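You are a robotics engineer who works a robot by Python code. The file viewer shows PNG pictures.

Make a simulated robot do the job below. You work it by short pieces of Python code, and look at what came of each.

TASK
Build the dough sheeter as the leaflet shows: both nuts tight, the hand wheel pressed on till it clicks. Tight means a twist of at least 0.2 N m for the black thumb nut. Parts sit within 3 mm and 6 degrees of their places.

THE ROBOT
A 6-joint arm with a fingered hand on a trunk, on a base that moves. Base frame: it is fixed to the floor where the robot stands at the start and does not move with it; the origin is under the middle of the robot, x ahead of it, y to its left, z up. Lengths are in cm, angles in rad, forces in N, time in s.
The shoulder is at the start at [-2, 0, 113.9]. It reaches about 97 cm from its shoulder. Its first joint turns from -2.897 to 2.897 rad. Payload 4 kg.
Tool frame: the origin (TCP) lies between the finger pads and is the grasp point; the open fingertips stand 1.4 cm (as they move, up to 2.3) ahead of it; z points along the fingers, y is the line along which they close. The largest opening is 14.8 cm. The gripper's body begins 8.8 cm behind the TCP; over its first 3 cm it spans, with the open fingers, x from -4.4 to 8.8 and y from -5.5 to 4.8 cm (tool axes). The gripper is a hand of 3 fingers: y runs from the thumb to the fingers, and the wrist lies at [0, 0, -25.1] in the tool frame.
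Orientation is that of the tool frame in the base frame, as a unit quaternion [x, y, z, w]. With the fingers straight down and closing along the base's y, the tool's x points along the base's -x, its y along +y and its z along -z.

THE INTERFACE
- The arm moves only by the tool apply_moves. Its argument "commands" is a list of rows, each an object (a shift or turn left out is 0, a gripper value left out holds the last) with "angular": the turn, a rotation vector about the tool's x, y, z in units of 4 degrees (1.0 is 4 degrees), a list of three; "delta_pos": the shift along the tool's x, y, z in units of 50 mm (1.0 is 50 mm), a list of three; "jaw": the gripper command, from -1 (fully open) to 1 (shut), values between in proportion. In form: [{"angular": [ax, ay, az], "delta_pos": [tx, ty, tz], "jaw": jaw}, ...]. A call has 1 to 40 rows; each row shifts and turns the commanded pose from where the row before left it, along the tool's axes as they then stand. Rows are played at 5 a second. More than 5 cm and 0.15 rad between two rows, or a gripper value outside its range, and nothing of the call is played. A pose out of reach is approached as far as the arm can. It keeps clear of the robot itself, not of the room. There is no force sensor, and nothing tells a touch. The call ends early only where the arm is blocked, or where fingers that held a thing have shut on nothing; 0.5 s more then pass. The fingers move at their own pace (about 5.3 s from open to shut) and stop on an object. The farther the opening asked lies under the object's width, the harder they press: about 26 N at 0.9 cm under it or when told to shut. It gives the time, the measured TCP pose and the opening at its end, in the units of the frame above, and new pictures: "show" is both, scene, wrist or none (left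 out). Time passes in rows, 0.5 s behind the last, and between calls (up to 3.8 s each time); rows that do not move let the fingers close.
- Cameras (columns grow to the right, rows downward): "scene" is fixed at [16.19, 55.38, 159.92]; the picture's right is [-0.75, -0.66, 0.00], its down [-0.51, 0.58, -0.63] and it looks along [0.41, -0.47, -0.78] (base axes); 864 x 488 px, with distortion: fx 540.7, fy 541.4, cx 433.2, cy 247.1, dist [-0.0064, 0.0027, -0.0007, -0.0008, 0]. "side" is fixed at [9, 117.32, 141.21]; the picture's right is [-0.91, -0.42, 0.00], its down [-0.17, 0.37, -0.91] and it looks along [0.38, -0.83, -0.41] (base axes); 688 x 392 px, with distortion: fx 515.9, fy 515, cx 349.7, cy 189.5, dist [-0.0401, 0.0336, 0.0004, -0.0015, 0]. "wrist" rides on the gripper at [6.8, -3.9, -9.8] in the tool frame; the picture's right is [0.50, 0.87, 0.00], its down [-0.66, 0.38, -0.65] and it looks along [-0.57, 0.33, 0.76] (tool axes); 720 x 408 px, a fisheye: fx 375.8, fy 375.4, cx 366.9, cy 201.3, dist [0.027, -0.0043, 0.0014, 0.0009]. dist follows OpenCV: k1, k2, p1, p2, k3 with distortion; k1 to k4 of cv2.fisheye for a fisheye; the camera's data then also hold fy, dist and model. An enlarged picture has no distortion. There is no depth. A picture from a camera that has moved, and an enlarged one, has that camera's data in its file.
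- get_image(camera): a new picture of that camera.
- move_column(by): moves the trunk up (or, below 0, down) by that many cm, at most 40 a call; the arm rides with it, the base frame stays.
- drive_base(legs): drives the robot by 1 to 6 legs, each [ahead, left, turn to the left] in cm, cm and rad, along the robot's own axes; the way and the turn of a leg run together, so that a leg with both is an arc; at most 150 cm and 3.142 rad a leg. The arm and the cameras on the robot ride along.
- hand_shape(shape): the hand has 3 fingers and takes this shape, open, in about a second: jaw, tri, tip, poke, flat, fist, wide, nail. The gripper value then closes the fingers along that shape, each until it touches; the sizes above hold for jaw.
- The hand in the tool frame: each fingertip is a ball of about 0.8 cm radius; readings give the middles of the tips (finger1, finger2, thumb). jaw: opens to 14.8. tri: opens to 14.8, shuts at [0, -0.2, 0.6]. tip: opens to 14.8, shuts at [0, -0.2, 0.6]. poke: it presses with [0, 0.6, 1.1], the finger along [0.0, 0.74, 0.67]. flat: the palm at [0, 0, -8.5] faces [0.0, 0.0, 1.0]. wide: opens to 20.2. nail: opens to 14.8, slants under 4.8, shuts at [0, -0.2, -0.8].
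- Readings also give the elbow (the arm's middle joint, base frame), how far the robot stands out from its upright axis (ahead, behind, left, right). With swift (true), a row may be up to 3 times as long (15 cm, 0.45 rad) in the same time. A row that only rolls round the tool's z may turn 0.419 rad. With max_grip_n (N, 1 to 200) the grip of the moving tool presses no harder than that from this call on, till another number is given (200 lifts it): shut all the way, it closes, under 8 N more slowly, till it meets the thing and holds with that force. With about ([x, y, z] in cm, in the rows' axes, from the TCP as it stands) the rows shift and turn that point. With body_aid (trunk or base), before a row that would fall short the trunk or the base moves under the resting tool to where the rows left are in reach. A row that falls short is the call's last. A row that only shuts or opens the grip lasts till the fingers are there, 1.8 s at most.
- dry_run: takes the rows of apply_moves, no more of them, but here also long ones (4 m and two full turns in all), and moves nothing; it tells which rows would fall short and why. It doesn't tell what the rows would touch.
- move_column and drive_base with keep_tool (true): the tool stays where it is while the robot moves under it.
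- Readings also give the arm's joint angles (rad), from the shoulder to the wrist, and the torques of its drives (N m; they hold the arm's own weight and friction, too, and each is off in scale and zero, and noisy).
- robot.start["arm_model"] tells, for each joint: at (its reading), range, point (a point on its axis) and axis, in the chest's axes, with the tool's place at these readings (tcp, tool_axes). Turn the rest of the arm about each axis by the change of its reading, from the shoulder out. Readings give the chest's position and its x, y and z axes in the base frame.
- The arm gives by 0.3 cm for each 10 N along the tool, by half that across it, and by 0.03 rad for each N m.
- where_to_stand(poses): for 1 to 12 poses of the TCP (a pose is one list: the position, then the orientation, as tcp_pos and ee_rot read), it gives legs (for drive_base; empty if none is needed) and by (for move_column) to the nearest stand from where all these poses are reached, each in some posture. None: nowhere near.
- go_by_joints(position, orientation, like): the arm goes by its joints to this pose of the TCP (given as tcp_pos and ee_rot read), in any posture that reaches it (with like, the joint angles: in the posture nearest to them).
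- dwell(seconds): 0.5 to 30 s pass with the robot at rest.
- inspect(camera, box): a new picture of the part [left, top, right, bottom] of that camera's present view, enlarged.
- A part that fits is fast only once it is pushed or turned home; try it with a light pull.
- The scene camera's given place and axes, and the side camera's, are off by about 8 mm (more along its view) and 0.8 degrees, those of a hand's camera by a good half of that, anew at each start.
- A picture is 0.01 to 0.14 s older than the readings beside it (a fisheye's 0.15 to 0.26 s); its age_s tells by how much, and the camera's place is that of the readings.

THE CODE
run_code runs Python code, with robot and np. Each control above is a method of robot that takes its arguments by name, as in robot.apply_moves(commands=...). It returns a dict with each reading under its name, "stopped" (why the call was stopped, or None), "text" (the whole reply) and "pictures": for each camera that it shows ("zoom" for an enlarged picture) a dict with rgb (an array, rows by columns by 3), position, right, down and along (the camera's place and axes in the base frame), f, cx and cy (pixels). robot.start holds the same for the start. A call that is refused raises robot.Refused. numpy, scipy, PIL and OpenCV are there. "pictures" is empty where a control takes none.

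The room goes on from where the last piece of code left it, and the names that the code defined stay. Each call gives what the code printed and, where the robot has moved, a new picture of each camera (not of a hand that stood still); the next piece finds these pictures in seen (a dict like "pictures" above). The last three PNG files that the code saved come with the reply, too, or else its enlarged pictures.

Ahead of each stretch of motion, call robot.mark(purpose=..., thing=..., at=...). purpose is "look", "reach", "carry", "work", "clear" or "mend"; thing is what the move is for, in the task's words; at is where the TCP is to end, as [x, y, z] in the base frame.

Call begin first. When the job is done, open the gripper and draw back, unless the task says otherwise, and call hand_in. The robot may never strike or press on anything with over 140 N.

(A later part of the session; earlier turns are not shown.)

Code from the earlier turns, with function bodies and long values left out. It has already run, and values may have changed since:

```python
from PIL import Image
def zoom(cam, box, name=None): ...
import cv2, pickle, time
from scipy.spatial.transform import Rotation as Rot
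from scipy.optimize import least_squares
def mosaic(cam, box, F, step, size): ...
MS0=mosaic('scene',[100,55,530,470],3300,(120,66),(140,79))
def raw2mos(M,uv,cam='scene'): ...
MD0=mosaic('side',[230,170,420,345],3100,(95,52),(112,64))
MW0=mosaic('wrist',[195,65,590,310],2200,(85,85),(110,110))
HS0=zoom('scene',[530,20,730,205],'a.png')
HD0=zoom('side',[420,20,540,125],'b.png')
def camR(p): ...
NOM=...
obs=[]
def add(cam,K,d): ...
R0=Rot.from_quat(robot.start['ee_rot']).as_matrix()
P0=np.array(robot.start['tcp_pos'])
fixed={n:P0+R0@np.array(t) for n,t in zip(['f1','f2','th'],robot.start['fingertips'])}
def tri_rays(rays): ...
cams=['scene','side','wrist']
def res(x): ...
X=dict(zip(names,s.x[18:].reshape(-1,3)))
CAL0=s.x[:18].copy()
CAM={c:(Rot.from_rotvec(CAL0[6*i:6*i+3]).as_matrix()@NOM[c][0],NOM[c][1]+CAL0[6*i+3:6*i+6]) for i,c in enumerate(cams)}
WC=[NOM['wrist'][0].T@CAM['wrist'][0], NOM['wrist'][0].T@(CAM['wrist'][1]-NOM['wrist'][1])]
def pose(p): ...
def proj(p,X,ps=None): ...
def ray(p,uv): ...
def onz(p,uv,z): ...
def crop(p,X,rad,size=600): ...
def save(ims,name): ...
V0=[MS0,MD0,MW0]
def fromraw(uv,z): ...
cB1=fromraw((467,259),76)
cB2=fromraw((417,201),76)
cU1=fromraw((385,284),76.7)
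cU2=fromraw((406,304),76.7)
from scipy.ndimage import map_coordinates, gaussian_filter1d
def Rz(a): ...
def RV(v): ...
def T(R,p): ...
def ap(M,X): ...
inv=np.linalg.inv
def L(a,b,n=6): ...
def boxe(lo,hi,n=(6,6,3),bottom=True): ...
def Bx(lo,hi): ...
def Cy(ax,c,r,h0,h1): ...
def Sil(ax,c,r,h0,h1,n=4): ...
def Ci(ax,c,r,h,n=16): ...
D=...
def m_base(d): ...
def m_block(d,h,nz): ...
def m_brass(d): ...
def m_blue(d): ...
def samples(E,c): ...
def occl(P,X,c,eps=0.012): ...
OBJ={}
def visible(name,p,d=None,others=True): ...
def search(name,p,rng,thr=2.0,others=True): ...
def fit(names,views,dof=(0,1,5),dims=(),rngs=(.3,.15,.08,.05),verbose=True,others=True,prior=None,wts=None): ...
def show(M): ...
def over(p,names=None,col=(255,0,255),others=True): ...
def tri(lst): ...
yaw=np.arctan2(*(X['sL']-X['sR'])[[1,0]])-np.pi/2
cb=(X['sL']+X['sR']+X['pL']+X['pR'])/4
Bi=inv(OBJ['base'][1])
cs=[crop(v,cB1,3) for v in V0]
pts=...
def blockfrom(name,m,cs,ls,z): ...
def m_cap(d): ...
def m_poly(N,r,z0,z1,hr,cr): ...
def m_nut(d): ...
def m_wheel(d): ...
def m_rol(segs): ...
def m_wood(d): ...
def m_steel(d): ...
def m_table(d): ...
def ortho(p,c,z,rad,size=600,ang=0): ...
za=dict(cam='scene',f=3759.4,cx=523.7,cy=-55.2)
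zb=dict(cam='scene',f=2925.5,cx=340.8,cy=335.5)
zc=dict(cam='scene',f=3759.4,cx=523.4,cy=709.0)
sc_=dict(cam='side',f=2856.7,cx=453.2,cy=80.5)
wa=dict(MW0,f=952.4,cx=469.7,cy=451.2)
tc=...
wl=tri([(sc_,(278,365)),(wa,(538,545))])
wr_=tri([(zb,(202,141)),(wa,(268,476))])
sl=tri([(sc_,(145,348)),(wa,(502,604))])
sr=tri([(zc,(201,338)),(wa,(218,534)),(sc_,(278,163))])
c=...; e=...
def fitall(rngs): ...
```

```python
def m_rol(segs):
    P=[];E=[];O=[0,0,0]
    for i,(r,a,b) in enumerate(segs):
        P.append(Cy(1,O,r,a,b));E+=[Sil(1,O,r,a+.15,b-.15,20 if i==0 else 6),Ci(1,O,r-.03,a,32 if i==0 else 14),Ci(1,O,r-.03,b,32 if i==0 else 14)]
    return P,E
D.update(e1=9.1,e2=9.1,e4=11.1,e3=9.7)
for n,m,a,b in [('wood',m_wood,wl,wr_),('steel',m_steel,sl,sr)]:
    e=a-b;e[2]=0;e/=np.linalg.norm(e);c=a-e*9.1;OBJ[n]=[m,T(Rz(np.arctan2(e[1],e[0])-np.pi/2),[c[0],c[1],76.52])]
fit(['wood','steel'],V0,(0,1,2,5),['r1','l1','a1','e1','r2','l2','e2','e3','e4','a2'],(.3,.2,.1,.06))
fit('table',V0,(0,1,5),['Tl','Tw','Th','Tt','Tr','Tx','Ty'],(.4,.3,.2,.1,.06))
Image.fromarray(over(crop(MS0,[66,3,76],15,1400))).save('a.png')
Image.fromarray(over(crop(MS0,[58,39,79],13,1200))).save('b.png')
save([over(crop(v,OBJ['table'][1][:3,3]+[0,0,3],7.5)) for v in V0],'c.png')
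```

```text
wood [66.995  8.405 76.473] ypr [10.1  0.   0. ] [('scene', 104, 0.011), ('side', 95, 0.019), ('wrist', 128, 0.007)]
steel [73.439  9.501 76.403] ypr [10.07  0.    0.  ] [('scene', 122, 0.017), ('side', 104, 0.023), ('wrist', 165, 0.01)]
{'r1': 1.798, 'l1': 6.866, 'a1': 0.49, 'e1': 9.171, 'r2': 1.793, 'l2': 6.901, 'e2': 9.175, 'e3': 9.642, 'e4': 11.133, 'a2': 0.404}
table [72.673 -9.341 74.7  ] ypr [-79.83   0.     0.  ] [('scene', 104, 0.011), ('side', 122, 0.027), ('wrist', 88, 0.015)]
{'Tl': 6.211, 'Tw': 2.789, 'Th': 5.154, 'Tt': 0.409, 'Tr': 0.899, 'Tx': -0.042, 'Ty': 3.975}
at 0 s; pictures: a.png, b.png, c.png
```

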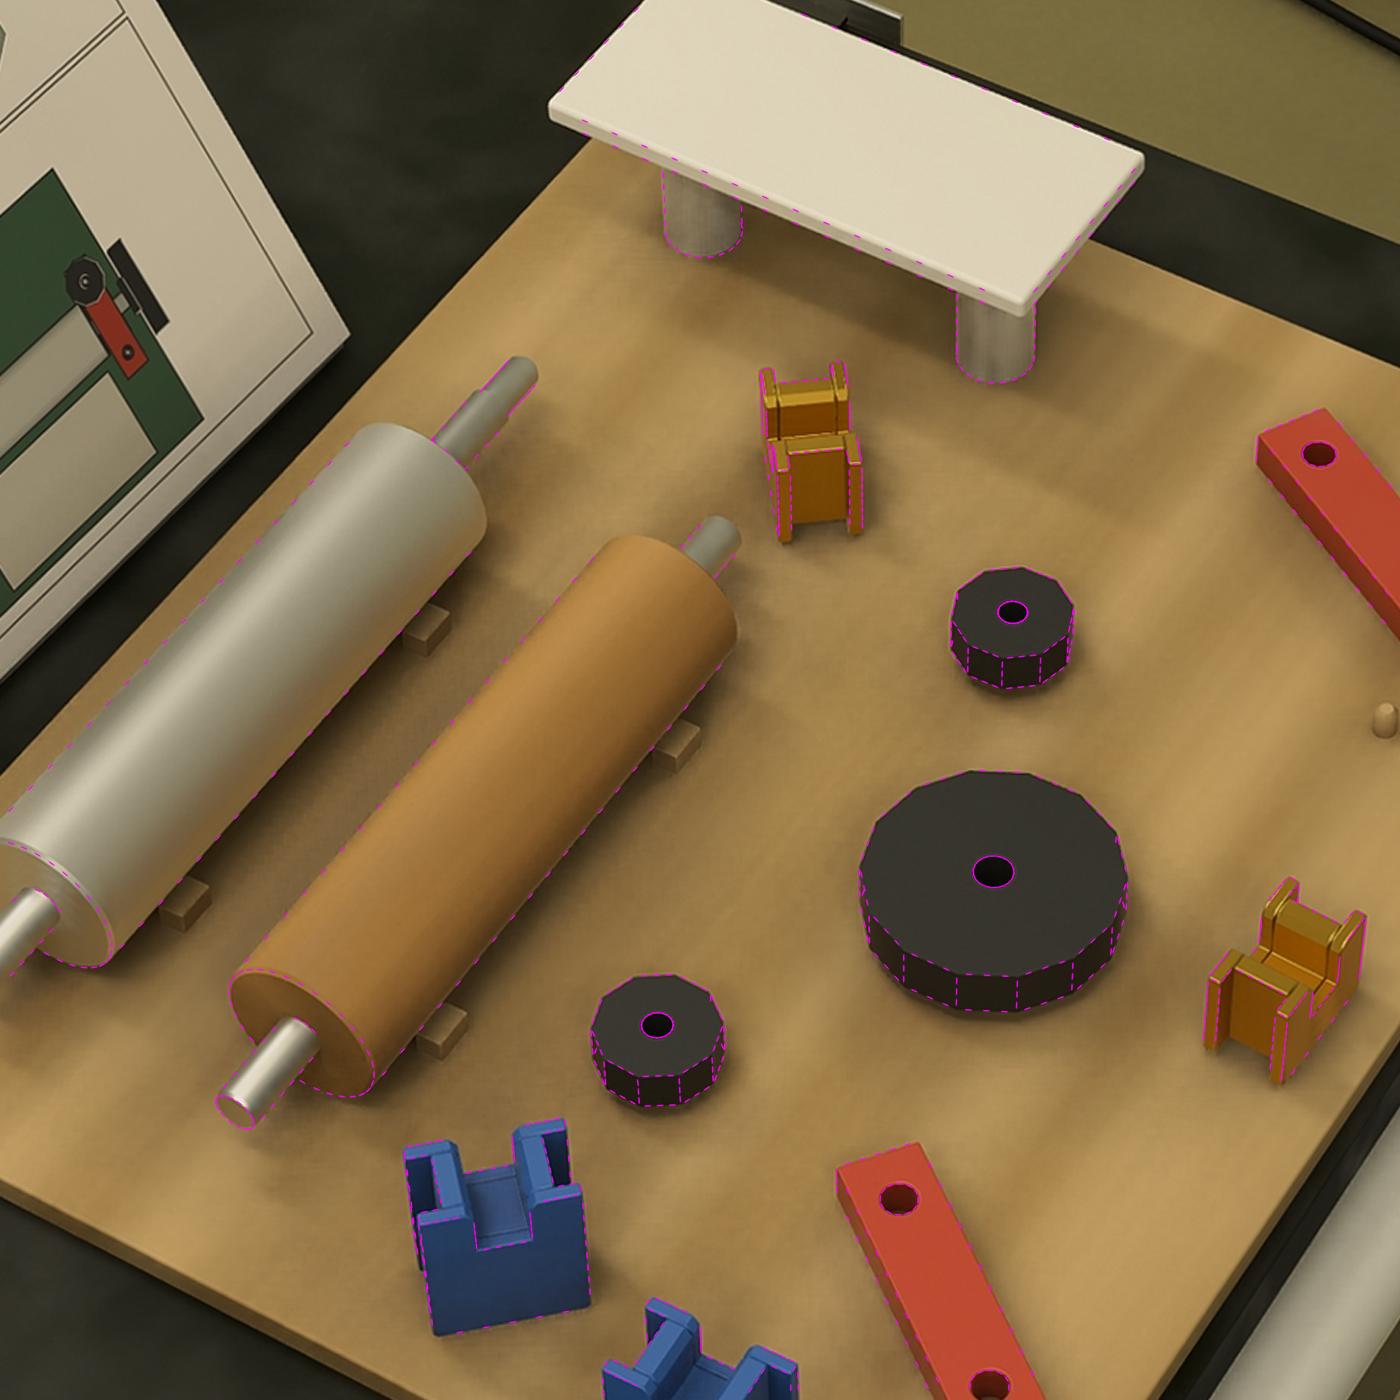

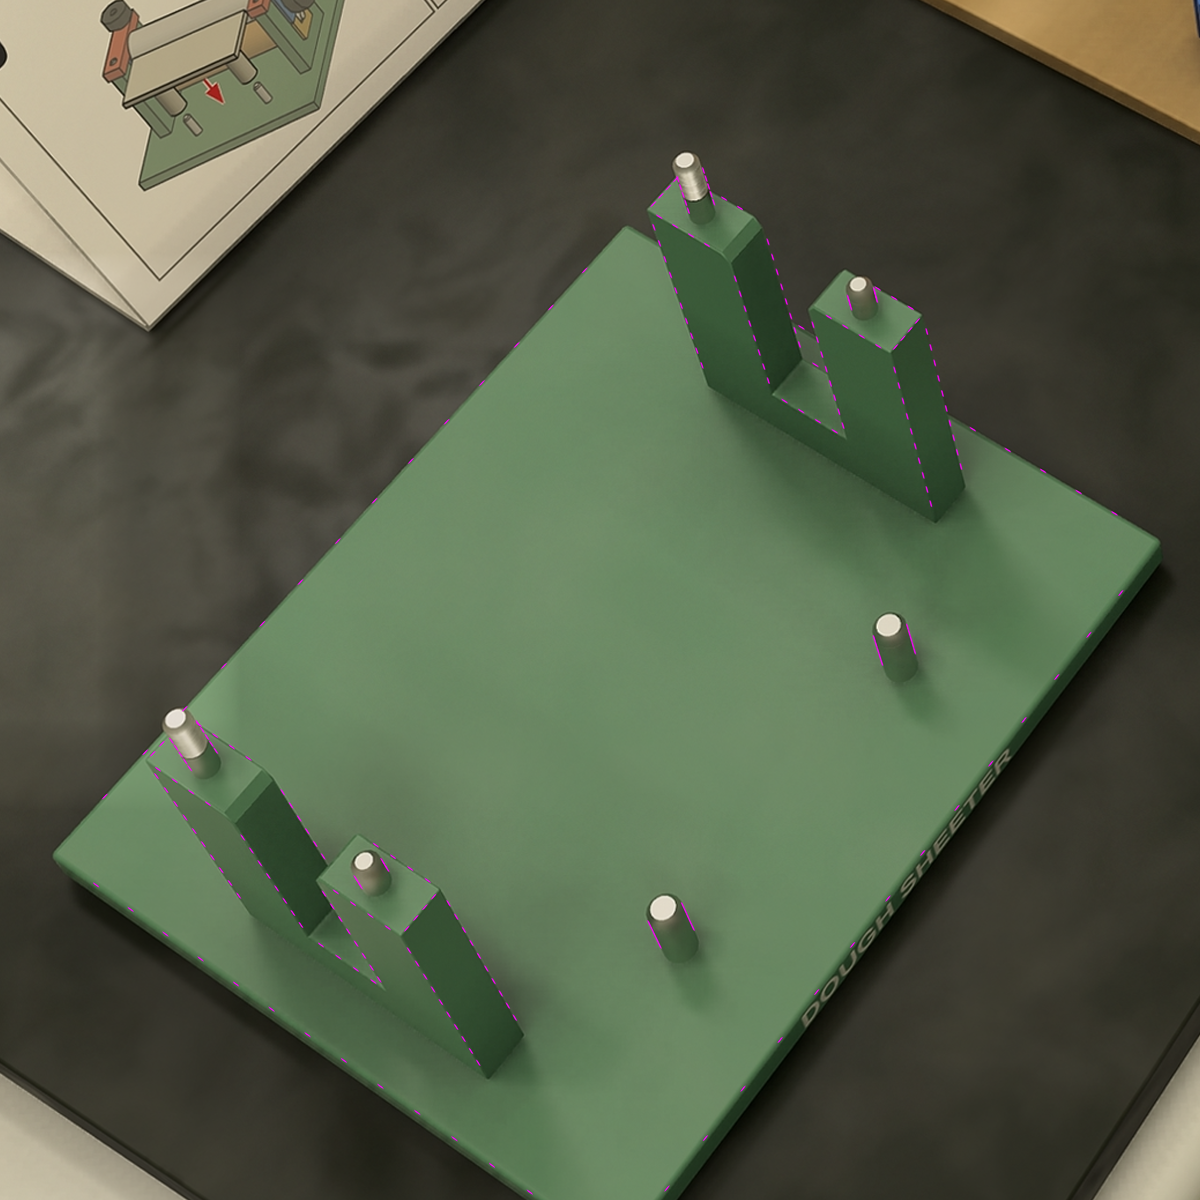

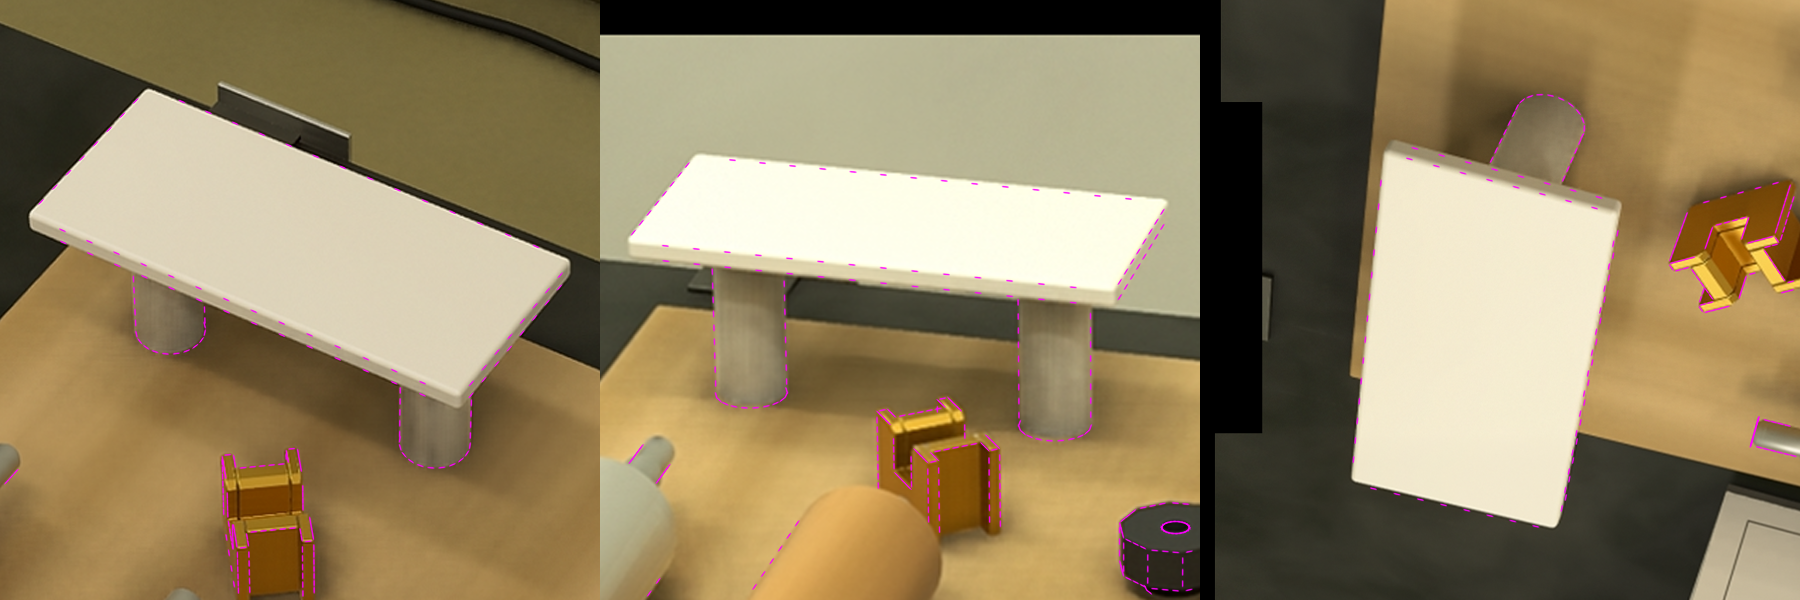

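```python
D.update(sy=8,sw=3.59,px=2.4,cp=2.4,tx=-5.2,ty=4,Ty=4,Tx=0)
ZT=[74.73]
ZOFF=dict(wood=1.8,steel=1.8)
def BA(views,names,ontray,rng=.08,dims=(),free_wrist=True,extra=None,sig=(0.04,0.002)):
    wv=[p for p in views if p['cam']=='wrist'];keys=sorted({p.get('ep',0) for p in wv})
    ms=[(n,p,search(n,p,rng)) for p in views for n in names if n not in p.get('skip',())];ms=[m for m in ms if m[2] is not None and len(m[2][0])>3]
    def unpack(x):
        C={c:(RV(x[6*i:6*i+3])@CAM[c][0],CAM[c][1]+x[6*i+3:6*i+6]) for i,c in enumerate(['scene','side'])}
        W=[WC[0]@RV(x[12:15]),WC[1]+x[15:18]];k=18;zt=ZT[0]+x[k];k+=1;d=dict(D)
        for q in dims: d[q]=D[q]+x[k];k+=1
        Ms={}
        for n in names:
            M=OBJ[n][1];p=M[:3,3]+x[k:k+3]
            if n in ontray: p[2]=zt+ZOFF.get(n,0)
            Ms[n]=T(Rz(x[k+3])@M[:3,:3],p);k+=4
        J={}
        for e in keys:
            p=[q for q in wv if q.get('ep',0)==e][0];R,t=pose(p);J[e]=(RV(x[k:k+3])@R,t+x[k+3:k+6]);k+=6
        return C,W,zt,d,Ms,J
    def rs(x,sep=False):
        C,W,zt,d,Ms,J=unpack(x);r=[];Es={n:OBJ[n][0](d)[1] for n in names}
        for n,p,(idx,uv,nn,sc) in ms:
            ps=J[p.get('ep',0)] if p['cam']=='wrist' else C[p['cam']]
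            Xs,_=samples(Es[n],ap(inv(Ms[n]),ps[1]));e=((proj(p,ap(Ms[n],Xs[idx]),ps)-uv)*nn).sum(1)/sc
            r.append(e if sep else np.sign(e)*np.sqrt(np.log1p((e/.02)**2))*.5)
        q=[]
        for c in C: q+=[Rot.from_matrix(C[c][0]@NOM[c][0].T).as_rotvec()/.009,(C[c][1]-NOM[c][1])/.6]
        q+=[Rot.from_matrix(W[0]).as_rotvec()/.005,W[1]/.3]
        jj=[]
        for e in keys:
            p=[q_ for q_ in wv if q_.get('ep',0)==e][0];R=camR(p)
            jj+=[Rot.from_matrix(J[e][0]@(R@W[0]).T).as_rotvec()/sig[1],(J[e][1]-p['position']-R@W[1])/sig[0]]
        for c,Xw,uv in HANDOBS:
            u=C[c][0].T@(Xw-C[c][1]);q.append((u[:2]/u[2]-uv)/.0015)
        if sep: return r,jj
        return np.concatenate(r+q+jj+[x*.01])
    n=19+len(dims)+4*len(names)+6*len(keys)
    s=least_squares(rs,np.zeros(n),max_nfev=12,x_scale='jac')
    r,jj=rs(s.x,True);C,W,zt,d,Ms,J=unpack(s.x);CAM.update(C);WC[:]=W;ZT[0]=zt;D.update(d)
    for n in names: OBJ[n][1]=Ms[n]
    for p in wv: p['pose']=J[p.get('ep',0)]
    print('med',np.median(np.abs(np.concatenate(r))),'zt',zt,'dx',s.x[:18],'WC',Rot.from_matrix(W[0]).as_rotvec(),W[1]);print('jitter',np.concatenate(jj).reshape(-1,6));print({k:round(float(D[k]),3) for k in dims})
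HANDOBS=[(c,fixed[n],uv) for c,n,uv in obs if n in fixed]
TRAY=[n for n in OBJ if n!='base']
t0=time.time()
for i in range(2): BA(V0,list(OBJ),TRAY,dims=['sh','sb','bh','bn','uh','un','ch','nh','nb','wh','wb','Th'])
print(time.time()-t0)
for n in OBJ: print(n,show(OBJ[n][1]))
zoom('side',[500,0,688,392],'a.png');zoom('scene',[480,200,864,488],'b.png')
for uv in [(530,205),(352,488),(519,204),(338,488)]: print(fromraw(uv,73.5))
print('leg',fromraw((492,365),0))
sd=dict(cam='side',f=MD0['f'],cx=MD0['cx'],cy=MD0['cy'])
LEAF=np.array([tri([(MS0,raw2mos(MS0,[a])[0]),(sd,raw2mos(MD0,[b],'side')[0])]) for a,b in [((108,197),(156,173)),((296,64),(248,120)),((369,191),(307,216)),((228,330),(231,288))]]);print(LEAF)
```

```text
med 0.0081925467814422 zt 74.72540800350147 dx [-0.    -0.002 -0.001  0.019 -0.039 -0.119  0.003 -0.002  0.    -0.134 -0.119  0.33  -0.002 -0.001  0.    -0.034 -0.14  -0.09 ] WC [-0.003 -0.005 -0.008] [-0.053 -0.043  0.107]
jitter [[-0.512 -0.602  0.201  0.026 -0.012 -0.048]]
{'sh': 8.296, 'sb': 1.909, 'bh': 2.347, 'bn': 1.192, 'uh': 3.865, 'un': 2.653, 'ch': 0.972, 'nh': 1.492, 'nb': 0.484, 'wh': 1.689, 'wb': 0.483, 'Th': 5.09}
med 0.00806442272849244 zt 74.71538230744834 dx [-0.     0.    -0.     0.015  0.022 -0.011 -0.    -0.    -0.     0.013  0.009 -0.014  0.    -0.     0.    -0.003  0.009 -0.013] WC [-0.003 -0.006 -0.008] [-0.056 -0.034  0.093]
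jitter [[-0.533 -0.587  0.189  0.026 -0.014 -0.041]]
{'sh': 8.293, 'sb': 1.904, 'bh': 2.346, 'bn': 1.191, 'uh': 3.864, 'un': 2.652, 'ch': 0.971, 'nh': 1.49, 'nb': 0.482, 'wh': 1.688, 'wb': 0.481, 'Th': 5.087}
39.52375674247742
base [57.973 39.353 75.082] ypr [8.84 0.   0.  ]
blue2 [53.398 16.695 74.715] ypr [12.36  0.    0.  ]
brass1 [51.935  0.58  74.715] ypr [97.54  0.    0.  ]
brass2 [69.244 -4.219 74.715] ypr [138.78   0.     0.  ]
blue1 [59.471 15.999 74.715] ypr [54.2  0.   0. ]
cap1 [52.308 10.901 74.715] ypr [-27.39   0.     0.  ]
cap2 [ 58.489 -10.991  74.715] ypr [-20.28   0.     0.  ]
nut1 [60.754 10.045 74.715] ypr [-45.12   0.     0.  ]
nut2 [62.568 -3.307 74.715] ypr [-40.95   0.     0.  ]
wheel [58.082  2.617 74.715] ypr [-52.35   0.     0.  ]
table [72.795 -9.473 74.715] ypr [-79.9   0.    0. ]
wood [67.083  8.297 76.515] ypr [10.08  0.    0.  ]
steel [73.488  9.369 76.515] ypr [10.07  0.    0.  ]
[ 51.657 -21.508  73.5  ]
[38.976 44.637 73.5  ]
[ 53.647 -20.171  73.5  ]
[40.569 46.007 73.5  ]
leg [ 51.825 -19.449   0.   ]
[[ 89.692  42.789 100.489]
 [ 95.861   0.675 100.133]
 [ 80.938  -2.332  71.9  ]
 [ 75.397  40.438  73.891]]
at 0 s; pictures: a.png, b.png
```

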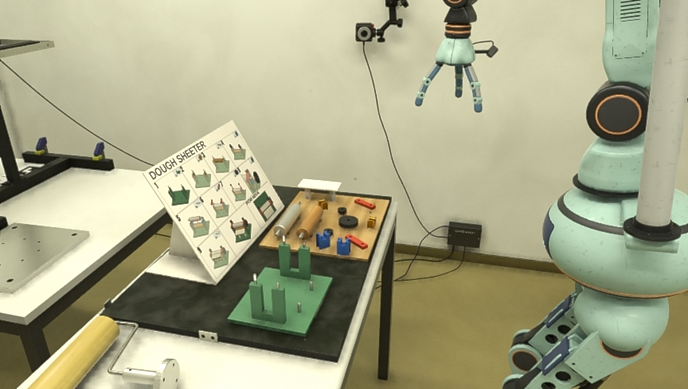

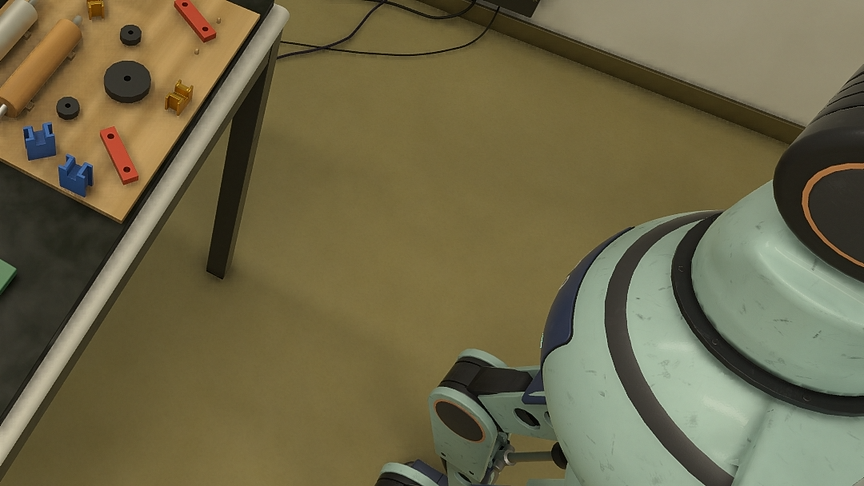

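```python
AM=robot.start['arm_model']
def fk(q,chest):
    M=T(np.array(AM['tool_axes']).T,AM['tcp'])
    for i in reversed(range(7)):
        a=np.array(AM['axis'][i]);
        if np.linalg.norm(a)<.5: continue
        R=RV(a/np.linalg.norm(a)*(q[i]-AM['at'][i]));p=np.array(AM['point'][i]);M=T(R,p-R@p)@M
    return chest@M
def chestT(r): return T(np.array(r['chest axes']).T,r['chest position'])
def ik(M,chest,q0):
    ii=[0,1,3,4,5,6]
    def f(x):
        q=np.zeros(7);q[ii]=x;F=fk(q,chest);return np.r_[F[:3,3]-M[:3,3],30*Rot.from_matrix(F[:3,:3]@M[:3,:3].T).as_rotvec()]
    s=least_squares(f,np.array(q0)[ii]);q=np.zeros(7);q[ii]=s.x;return q,np.linalg.norm(s.fun)
RD=np.diag([-1.,1,-1])
def down(psi,p): return T(Rz(np.radians(psi))@RD,p)
ch0=chestT(robot.start);print(show(fk(robot.start['joint angles'],ch0)))
B=OBJ['base'][1]
def horiz(roll,p): return T(B[:3,:3]@RV([np.pi/2,0,0])@Rz(np.radians(roll))@RD,p)
KP=dict(b1=down(-82,[52.4,.6,77]),b2=down(-41,[69.5,-3.8,77]),steel=down(-80,[74.4,9.5,77]),steelup=down(-80,[72,12,89]),tab=down(-170,[72,-5.5,80]),tab2=down(10,[73.5,-13.5,84]),L=down(9,[56.7,47.8,88]),R=down(9,[59.2,32,79]),wh=horiz(-60,ap(B,[0,-12,7.35])),wh2=horiz(-120,ap(B,[0,-15,7.35])))
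print(robot.where_to_stand(poses=[[*map(float,M[:3,3]),*map(float,Rot.from_matrix(M[:3,:3]).as_quat())] for M in KP.values()])['text'])
for bx,by in [(14,13),(14,9)]:
    ch=T(np.eye(3),[bx,by,0])@ch0;print(bx,by)
    for k,M in KP.items(): print(k,*ik(M,ch,[0,.6,0,1.3,0 if k[:2]!='wh' else 1.3,1.2,-.5]))
for n,a,b in [('f2 pip',(270.5,241.5),(224.5,228)),('f2 dip',(235.5,289),(203.5,277.5)),('f1 pip',(466,334.5),(393,242.5)),('f1 dip',(459.5,400),(403,297))]:
    print(n,R0.T@(tri([(dict(HS0,cam='scene'),a),(dict(HD0,cam='side'),b)])-P0))
import inspect as _i
print([m for m in dir(robot) if not m.startswith('_')])
zoom('side',[425,55,515,120],'a.png');zoom('scene',[535,70,675,200],'b.png')
```

```text
[ 34.093  -5.69  110.803] ypr [ 179.94    0.03 -179.98]
legs: [[22.5, 7.5, 0.0]]
by: 0.0
14 13
b1 [ 0.289  0.763  0.     2.051  0.156  0.218 -0.579] 2.1087151436260916e-14
b2 [ 0.279  1.01   0.     1.345  0.052  0.674 -1.173] 8.810819841780437e-12
steel [ 0.054  1.064  0.     1.205  0.009  0.755 -0.235] 5.793023629276975e-14
steelup [ 0.016  0.783  0.     1.398  0.003  0.843 -0.192] 6.88046728117128e-11
tab [0.295 1.016 0.    1.218 0.048 0.796 1.069] 1.1472819442218022e-12
tab2 [ 0.405  1.067  0.     0.977  0.055  0.99  -2.179] 4.2086207141399987e-14
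L [-0.664  0.752  0.     1.554 -0.107  0.745 -0.988] 4.265107309674092e-14
R [-0.377  0.818  0.     1.756 -0.098  0.46  -1.265] 3.892605649341751e-15
wh [ 0.184  1.359  0.     1.328  1.258  1.7   -1.78 ] 9.855044235104924e-12
wh2 [ 0.233  1.375  0.     1.278  1.218  1.733 -0.707] 3.8607181154583115e-14
14 9
b1 [ 0.199  0.752  0.     2.084  0.122  0.192 -0.456] 3.325213629616806e-14
b2 [ 0.215  0.988  0.     1.394  0.042  0.644 -1.102] 1.4421583833344247e-12
steel [-0.009  1.062  0.     1.211 -0.002  0.752 -0.165] 8.161252539533415e-14
steelup [-0.051  0.785  0.     1.394 -0.008  0.845 -0.119] 1.0981531623471349e-10
tab [0.234 0.989 0.    1.276 0.039 0.763 1.135] 1.7398702219516133e-13
tab2 [ 0.349  1.017  0.     1.08   0.05   0.934 -2.122] 1.1368326664387277e-11
L [-0.717  0.811  0.     1.437 -0.107  0.808 -0.94 ] 1.6827133921814226e-14
R [-0.447  0.845  0.     1.692 -0.106  0.501 -1.19 ] 3.006284692835283e-14
wh [ 0.113  1.35   0.     1.356  1.321  1.666 -1.789] 4.226230793418291e-12
wh2 [ 0.164  1.362  0.     1.316  1.277  1.695 -0.721] 2.8041945806885383e-14
f2 pip [-5.404  4.023 -4.715]
f2 dip [-6.418  4.58  -1.527]
f1 pip [ 5.247  3.974 -4.686]
f1 dip [ 6.271  4.48  -1.471]
['Refused', 'start']
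at 0 s; pictures: scene, wrist, side, a.png, b.png
```

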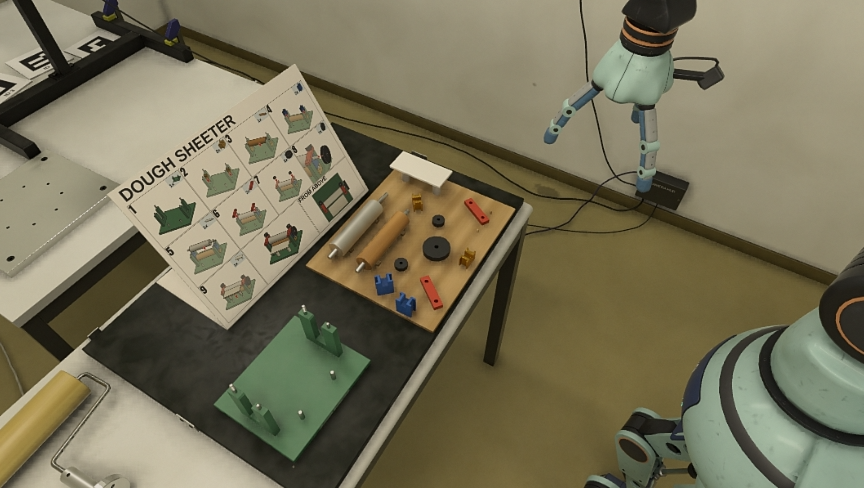

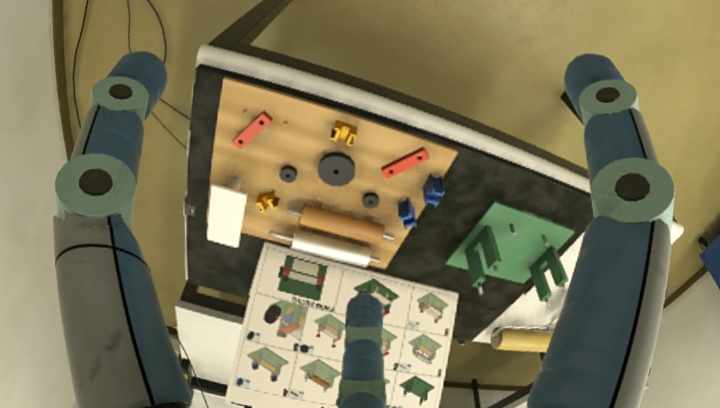

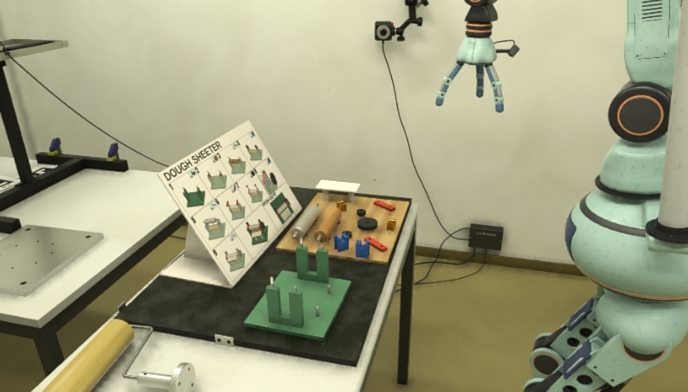

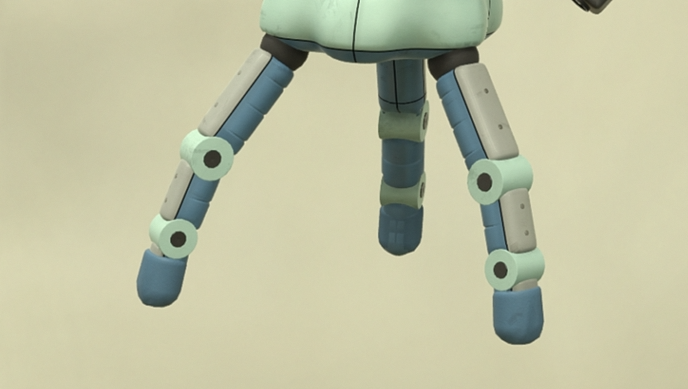

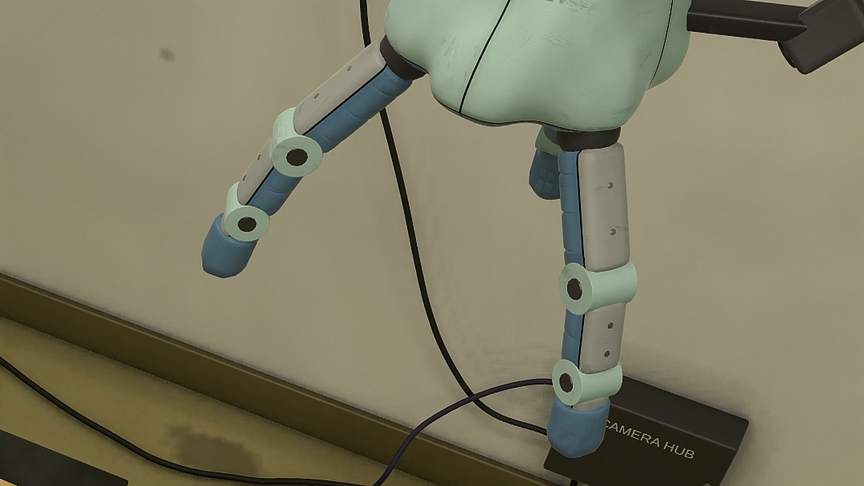

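```python
LOG=[]
def TT(r): return T(Rot.from_quat(r['ee_rot']).as_matrix(),r['tcp_pos'])
def psi(M):
    return '%s ypr %s'%(np.round(M[:3,3],3),np.round(Rot.from_matrix(M[:3,:3]@RD).as_euler('ZYX',degrees=True),2))
robot.mark(purpose='reach',thing='brass bearing block',at=[52.4,0.6,77.0])
r=robot.drive_base(legs=[[14,10,0]]);LAST=r
print(r['text']);print({k:(v if k!='rgb' else v.shape) for k,v in r['pictures']['scene'].items()})
```

```text
clock: 1.9
tcp_pos: [48.04, 4.31, 110.71]
ee_rot: [0.0, 1.0, -0.001, 0.0]
opening: 14.79
shape: jaw
fingertips: [[6.99, 4.08, 0.53], [-7.15, 4.11, 0.65], [-0.06, -8.15, 0.57]]
joint angles: [0.168, -0.075, 0.0, 2.096, 0.023, 1.004, -1.749]
joint torques: [0.28, -9.05, -0.15, -7.77, -0.04, -0.08, 0.07]
elbow: [17.19, 9.9, 151.43]
trunk travel left (down, up): [-28.7, 3.0]
robot x, y, heading: [13.65, 10.05, -0.001]
stands out: [42.4, 26.7, 33.6, 26.0]
chest position: [8.93, 10.02, 114.13]
chest axes: [[0.993, -0.0001, -0.118], [0.0001, 1.0, -0.0003], [0.118, 0.0003, 0.993]]
{'position': array([ 16.19,  55.38, 159.92]), 'right': array([-0.752, -0.66 ,  0.   ]), 'down': array([-0.513,  0.584, -0.629]), 'along': array([ 0.415, -0.473, -0.777]), 'f': 540.7, 'cx': 433.2, 'cy': 247.1, 'fy': 541.4, 'dist': array([-0.006,  0.003, -0.001, -0.001,  0.   ]), 'model': 'radial', 'age_s': 0.038, 'rgb': (488, 864, 3)}
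at 2 s; pictures: scene, wrist, side
```

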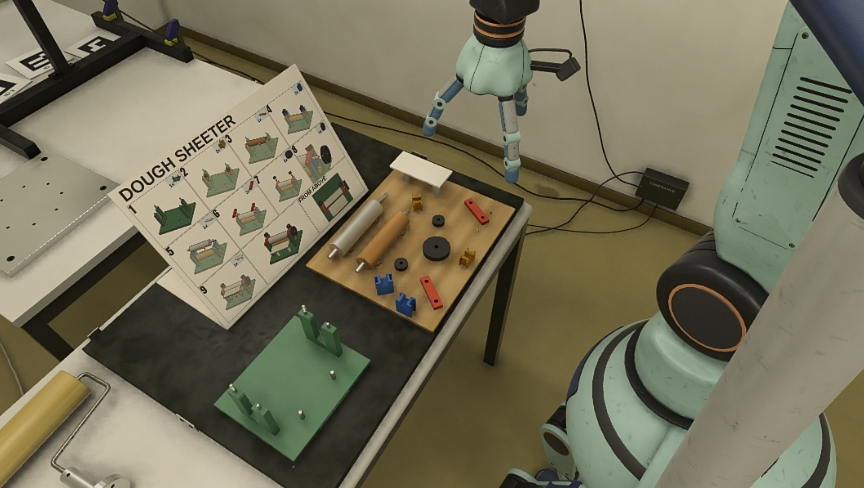

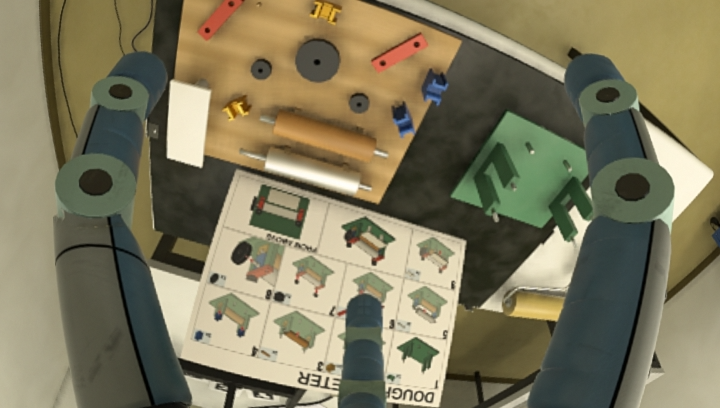

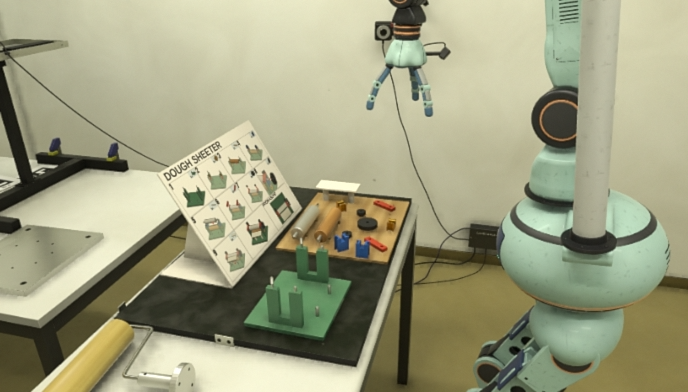

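```python
EP=[0]
KW=(375.8,375.4,366.9,201.3,[0.027,-0.0043,0.0014,0.0009])
KK={'scene':(540.7,541.4,433.2,247.1,[-0.0064, 0.0027, -0.0007, -0.0008, 0]),'side':(515.9,515,349.7,189.5,[-0.0401, 0.0336, 0.0004, -0.0015, 0])}
SZ={'scene':(864,488),'side':(688,392),'wrist':(720,408)}
def rawuv(cam,ps,Xw):
    q=(np.atleast_2d(Xw)-ps[1])@ps[0]
    if cam=='wrist':
        rr=np.hypot(q[:,0],q[:,1]);th=np.arctan2(rr,q[:,2]);k=KW[4];td=th*(1+k[0]*th**2+k[1]*th**4+k[2]*th**6+k[3]*th**8)
        return q[:,:2]/rr[:,None]*td[:,None]*KW[:2]+KW[2:4]
    K=KK[cam];return q[:,:2]/q[:,2:]*K[:2]+K[2:4]
def wbox(box):
    p=zoom('wrist',[int(b) for b in box]);p['cam']='wrist';p['ep']=EP[0];return p
def look(cam,Xw,rad,ps=None):
    if cam=='wrist' and ps is None: ps=pose(dict(robot.get_image(camera='wrist')['pictures']['wrist'],cam='wrist'))
    ps=ps or CAM[cam];c=rawuv(cam,ps,Xw)[0];f=KW[0] if cam=='wrist' else KK[cam][0];W,H=SZ[cam]
    h=min(max(f*np.arctan(rad/np.linalg.norm(np.array(Xw)-ps[1])),55 if cam=='wrist' else H/12),H/2-1)
    c=np.clip(c,[h,h],[W-h,H-h]);p=zoom(cam,[int(c[0]-h),int(c[1]-h),int(c[0]+h),int(c[1]+h)]);p['cam']=cam;p['ep']=EP[0];return p
def locate(ps,names,rngs=(.4,.25,.12,.06,.04),verbose=True,sig=(.15,.01)):
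    R00,t00=pose(ps[0])
    for rng in rngs:
        R,t=pose(ps[0])
        for p in ps: p['pose']=(R,t)
        ms=[(n,p,search(n,p,rng)) for p in ps for n in names];ms=[m for m in ms if m[2] is not None and len(m[2][0])>2]
        Xs=[ap(OBJ[n][1],samples(OBJ[n][0](D)[1],ap(inv(OBJ[n][1]),t))[0][m[0]]) for n,p,m in ms]
        def rs(x,sep=False):
            P=(RV(x[:3])@R,t+x[3:]);r=[((proj(p,Xw,P)-m[1])*m[2]).sum(1)/m[3] for (n,p,m),Xw in zip(ms,Xs)]
            if sep: return r
            return np.concatenate(r+[(P[1]-t00)/sig[0]*.01,Rot.from_matrix(P[0]@R00.T).as_rotvec()/sig[1]*.01])
        s=least_squares(rs,np.zeros(6),loss='cauchy',f_scale=max(rng/4,.012),x_scale=[.02]*3+[1]*3)
        for p in ps: p['pose']=(RV(s.x[:3])@R,t+s.x[3:])
    R,t=pose(ps[0])
    if verbose: print('locate dt',t-t00,'dr',Rot.from_matrix(R@R00.T).as_rotvec(degrees=True),[(m[0],len(q),round(float(np.median(np.abs(q))),3)) for m,q in zip(ms,rs(s.x,True))])
EP[0]=1
W1=[wbox(b) for b in [(160,0,300,140),(270,0,410,140),(340,20,480,160),(235,80,385,230),(440,100,590,250)]]
print(W1[0]['position'],LAST['tcp_pos'],show(fk(LAST['joint angles'],chestT(LAST))))
print([p['position'] for p in W1])
locate(W1,list(OBJ))
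save([over(W1[1]),over(W1[4])],'a.png')
FT0=[wbox(b) for b in [(75,35,195,155),(540,35,660,155),(305,280,425,400)]]
save(FT0,'b.png')
HS1=zoom('scene',[410,75,550,190]);HD1=zoom('side',[355,60,445,125]);save([HS1,HD1],'c.png')
```

```text
[ 41.15   0.52 120.51] [48.04, 4.31, 110.71] [ 48.029   4.366 110.605] ypr [ 179.94    0.   -179.97]
[array([ 41.15,   0.52, 120.51]), array([ 41.15,   0.52, 120.51]), array([ 41.15,   0.52, 120.51]), array([ 41.15,   0.52, 120.51]), array([ 41.15,   0.52, 120.51])]
locate dt [-0.243 -0.213 -0.004] dr [-0.095 -0.227  0.148] [('brass2', 100, 0.012), ('cap2', 84, 0.008), ('nut2', 84, 0.004), ('wheel', 17, 0.007), ('table', 61, 0.007), ('wood', 39, 0.012), ('brass1', 107, 0.015), ('blue1', 97, 0.008), ('cap1', 52, 0.008), ('nut1', 85, 0.01), ('nut2', 41, 0.002), ('wheel', 104, 0.003), ('wood', 55, 0.014), ('base', 3, 0.017), ('blue2', 100, 0.008), ('blue1', 98, 0.008), ('cap1', 84, 0.015), ('nut1', 85, 0.003), ('wheel', 18, 0.007), ('wood', 37, 0.012), ('brass2', 62, 0.011), ('nut1', 85, 0.007), ('nut2', 3, 0.008), ('wheel', 11, 0.01), ('wood', 92, 0.007), ('steel', 122, 0.008), ('base', 229, 0.01), ('blue2', 15, 0.005)]
at 2 s; pictures: a.png, c.png
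```

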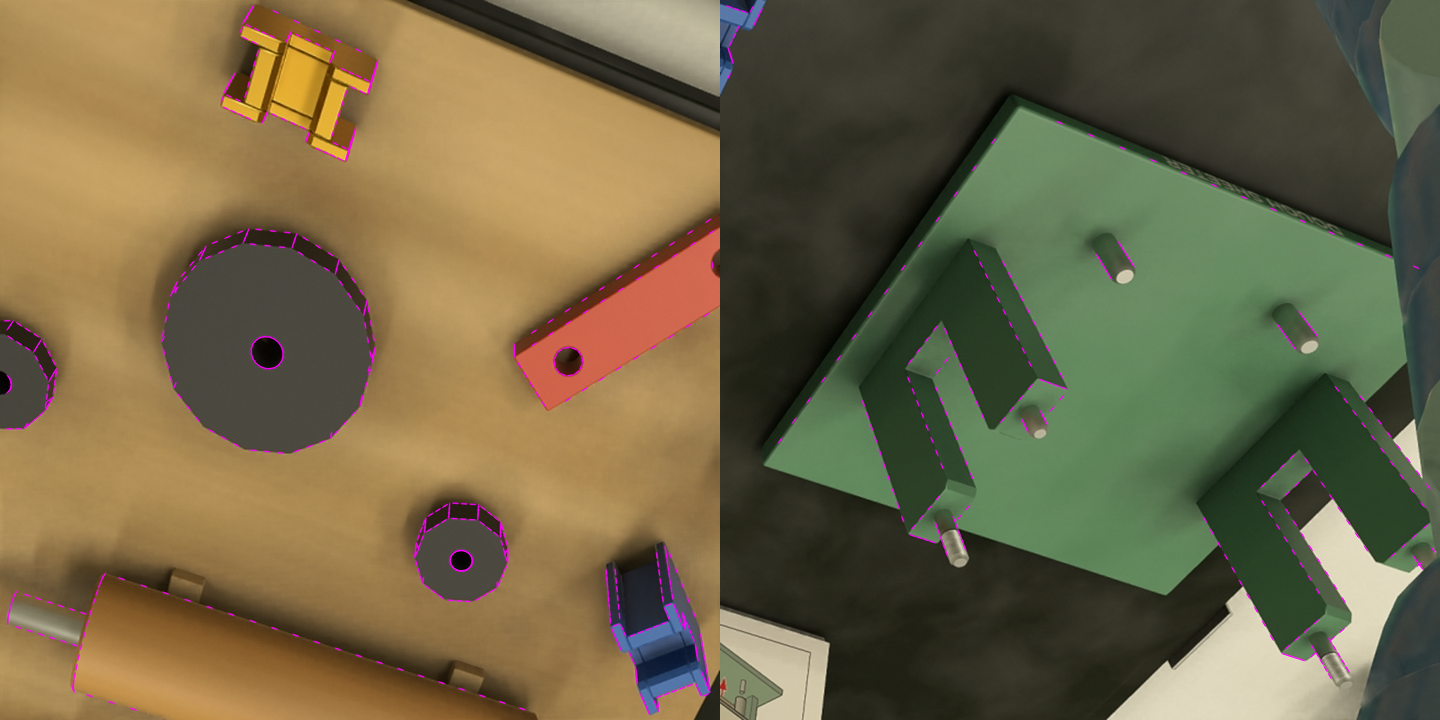

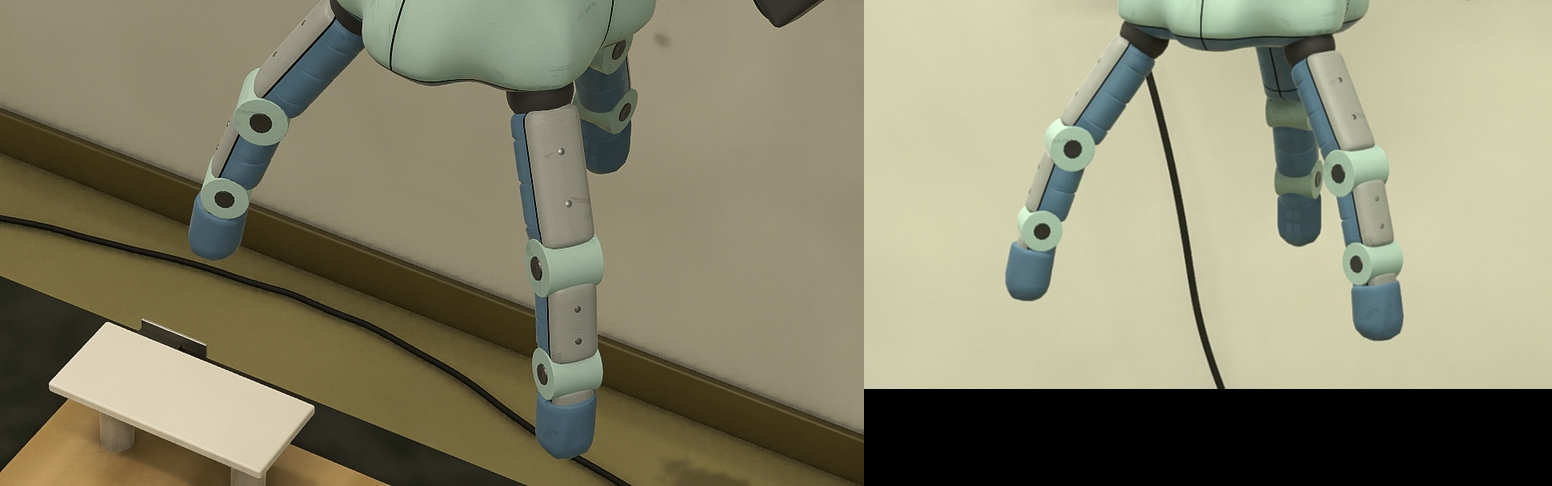

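```python
BA(V0+W1,list(OBJ),TRAY,sig=(.1,.002))
for n in OBJ: print(n,show(OBJ[n][1]))
# nominal camera in the tool frame
Rc=R0.T@NOM['wrist'][0]; print(Rc)
a_=np.array([-0.5668,0.3273,0.756]);a_/=np.linalg.norm(a_);r_=np.array([.5,np.sqrt(.75),0]);TCN=T(np.array([r_,np.cross(a_,r_),a_]).T,[6.8,-3.926,-9.8])
def TC(): return TCN@T(WC[0],WC[1])
def toolfrom(p): return T(*pose(p))@inv(TC())
CUR=toolfrom(W1[0]);print(psi(CUR))
def jaw(op): return float(np.clip(1-2*op/14.8,-1,1))
def rows_from(poses,start,jaws=None):
    rows=[];A=start
    for i,Bm in enumerate(poses):
        d=inv(A)@Bm;row=dict(angular=[float(v) for v in Rot.from_matrix(d[:3,:3]).as_rotvec(degrees=True)/4],delta_pos=[float(v) for v in d[:3,3]/5])
        if jaws is not None and jaws[i] is not None: row['jaw']=jaws[i]
        rows.append(row);A=Bm
    return rows
def ease(u,a=.3):
    u=np.clip(u,0,1);v=1/(1-a)
    return np.where(u<a,v*u*u/(2*a),np.where(u>1-a,1-v*(1-u)**2/(2*a),v*(u-a/2)))
def path(A,Bm,via=(),n=None,vmax=4.0,rot=(0,1),rad=4.0,rv=None,nmin=2):
    # rounded polyline with eased speed; the turn runs over the share 'rot' of the time
    pts=[A[:3,3]]+[np.array(v,float) for v in via]+[Bm[:3,3]];C=[pts[0]]
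    for i in range(1,len(pts)-1):
        a,b,c=pts[i-1:i+2];la,lc=np.linalg.norm(a-b),np.linalg.norm(c-b)
        p0=b+(a-b)*min(rad/la,.5);p2=b+(c-b)*min(2*rad/lc,.5) if i==1 and len(pts)>3 else b+(c-b)*min(rad/lc,.5)
        if i==len(pts)-2 and len(pts)>3: p0=b+(a-b)*min(2*rad/la,.5)
        C+=[(1-u)**2*p0+2*u*(1-u)*b+u*u*p2 for u in np.linspace(0,1,15)]
    C=np.array(C+[pts[-1]]);S=np.r_[0,np.cumsum(np.linalg.norm(np.diff(C,axis=0),axis=1)+1e-9)]
    w=Rot.from_matrix(Bm[:3,:3]@A[:3,:3].T).as_rotvec() if rv is None else np.array(rv,float)
    w2=Rot.from_matrix(Bm[:3,:3]@(RV(w)@A[:3,:3]).T).as_rotvec()
    N=max(n or 0,nmin,int(np.ceil(S[-1]/vmax/.7)),int(np.ceil((np.linalg.norm(w)+np.linalg.norm(w2))/.145/.85/(rot[1]-rot[0]))));out=[]
    for k in range(1,N+1):
        s=ease(k/N)*S[-1];u=ease((k/N-rot[0])/(rot[1]-rot[0]),.15)
        out.append(T(RV(w2*u)@RV(w*u)@A[:3,:3],[np.interp(s,S,C[:,j]) for j in range(3)]))
    return out
HELD=[None,None]
def play(poses,jaws=None,quiet=False,**kw):
    global CUR,LAST
    if jaws is not None and not isinstance(jaws,list): jaws=[jaws]*len(poses)
    rows=rows_from(poses,CUR,jaws)
    for i in range(0,len(rows),40):
        r=robot.apply_moves(commands=rows[i:i+40],**kw);LAST=r
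        if r['stopped']: break
    CUR=poses[-1].copy();EP[0]+=1;LOG.append((CUR.copy(),{k:v for k,v in r.items() if k!='pictures'}))
    if HELD[0]: OBJ[HELD[0]][1]=CUR@HELD[1]
    if r['stopped']: print('STOPPED',r['stopped'],r['text'])
    if not quiet:
        print('t',r['clock'],'aim',psi(CUR),'| read',psi(TT(r)));print('   open',r['opening'],r['fingertips'],'\n   q',r['joint angles'],'tau',r['joint torques'])
    return r
def yawof(n): return np.degrees(np.arctan2(OBJ[n][1][1,0],OBJ[n][1][0,0]))
def up(M,dz): return T(M[:3,:3],M[:3,3]+[0,0,dz])
def grasp_pose(n,ps,yoff,ztip):
    c=OBJ[n][1][:3,3];p=c+Rz(np.radians(ps))@[0,yoff,0];return down(ps,[p[0],p[1],ZT[0]+ztip+0.6])
G=grasp_pose('brass1',yawof('brass1')-180,.52,1.0)
robot.mark(purpose='reach',thing='brass bearing block',at=[float(v) for v in G[:3,3]])
r=play(path(CUR,up(G,3.5),via=[G[:3,3]+[0,0,10]],n=18,rot=(0,.9)),jaw(4.4))
```

```text
med 0.007955625692837186 zt 74.71367385834516 dx [-0.001  0.    -0.    -0.     0.071 -0.024 -0.    -0.     0.    -0.021  0.012 -0.048 -0.    -0.    -0.002 -0.03  -0.064 -0.127] WC [-0.003 -0.006 -0.01 ] [-0.087 -0.098 -0.034]
jitter [[-0.133  0.225 -0.42   1.026  0.924 -0.002]
 [-0.505 -0.9    0.717 -1.073 -1.058 -0.039]]
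{}
base [57.962 39.361 75.078] ypr [8.86 0.   0.  ]
blue2 [53.395 16.7   74.714] ypr [12.34  0.    0.  ]
brass1 [51.937  0.574 74.714] ypr [97.59  0.    0.  ]
brass2 [69.254 -4.231 74.714] ypr [138.87   0.     0.  ]
blue1 [59.47  15.999 74.714] ypr [54.27  0.    0.  ]
cap1 [52.306 10.9   74.714] ypr [-27.4   0.    0. ]
cap2 [ 58.499 -11.012  74.714] ypr [-20.29   0.     0.  ]
nut1 [60.755 10.038 74.714] ypr [-45.04   0.     0.  ]
nut2 [62.577 -3.317 74.714] ypr [-40.96   0.     0.  ]
wheel [58.086  2.61  74.714] ypr [-52.26   0.     0.  ]
table [72.804 -9.489 74.714] ypr [-79.89   0.     0.  ]
wood [67.086  8.278 76.514] ypr [10.06  0.    0.  ]
steel [73.491  9.357 76.514] ypr [10.11  0.    0.  ]
[[ 0.501 -0.654 -0.567]
 [ 0.866  0.378  0.329]
 [-0.001 -0.655  0.755]]
[ 47.849   4.331 110.707] ypr [-0.01 -0.03 -0.05]
t 5.7 aim [52.453  0.643 79.814] ypr [-82.41   0.     0.  ] | read [52.55  0.65 79.88] ypr [-82.3    0.06   0.25]
   open 4.31 [[2.48, 1.51, 0.58], [-2.54, 1.52, 0.56], [0.02, -3.0, 0.61]] 
   q [0.22, 0.679, 0.0, 2.096, 0.11, 0.248, -0.457] tau [1.03, -18.19, 0.17, -4.03, 0.12, -0.08, -0.02]
at 6 s; pictures: scene, wrist, side
```

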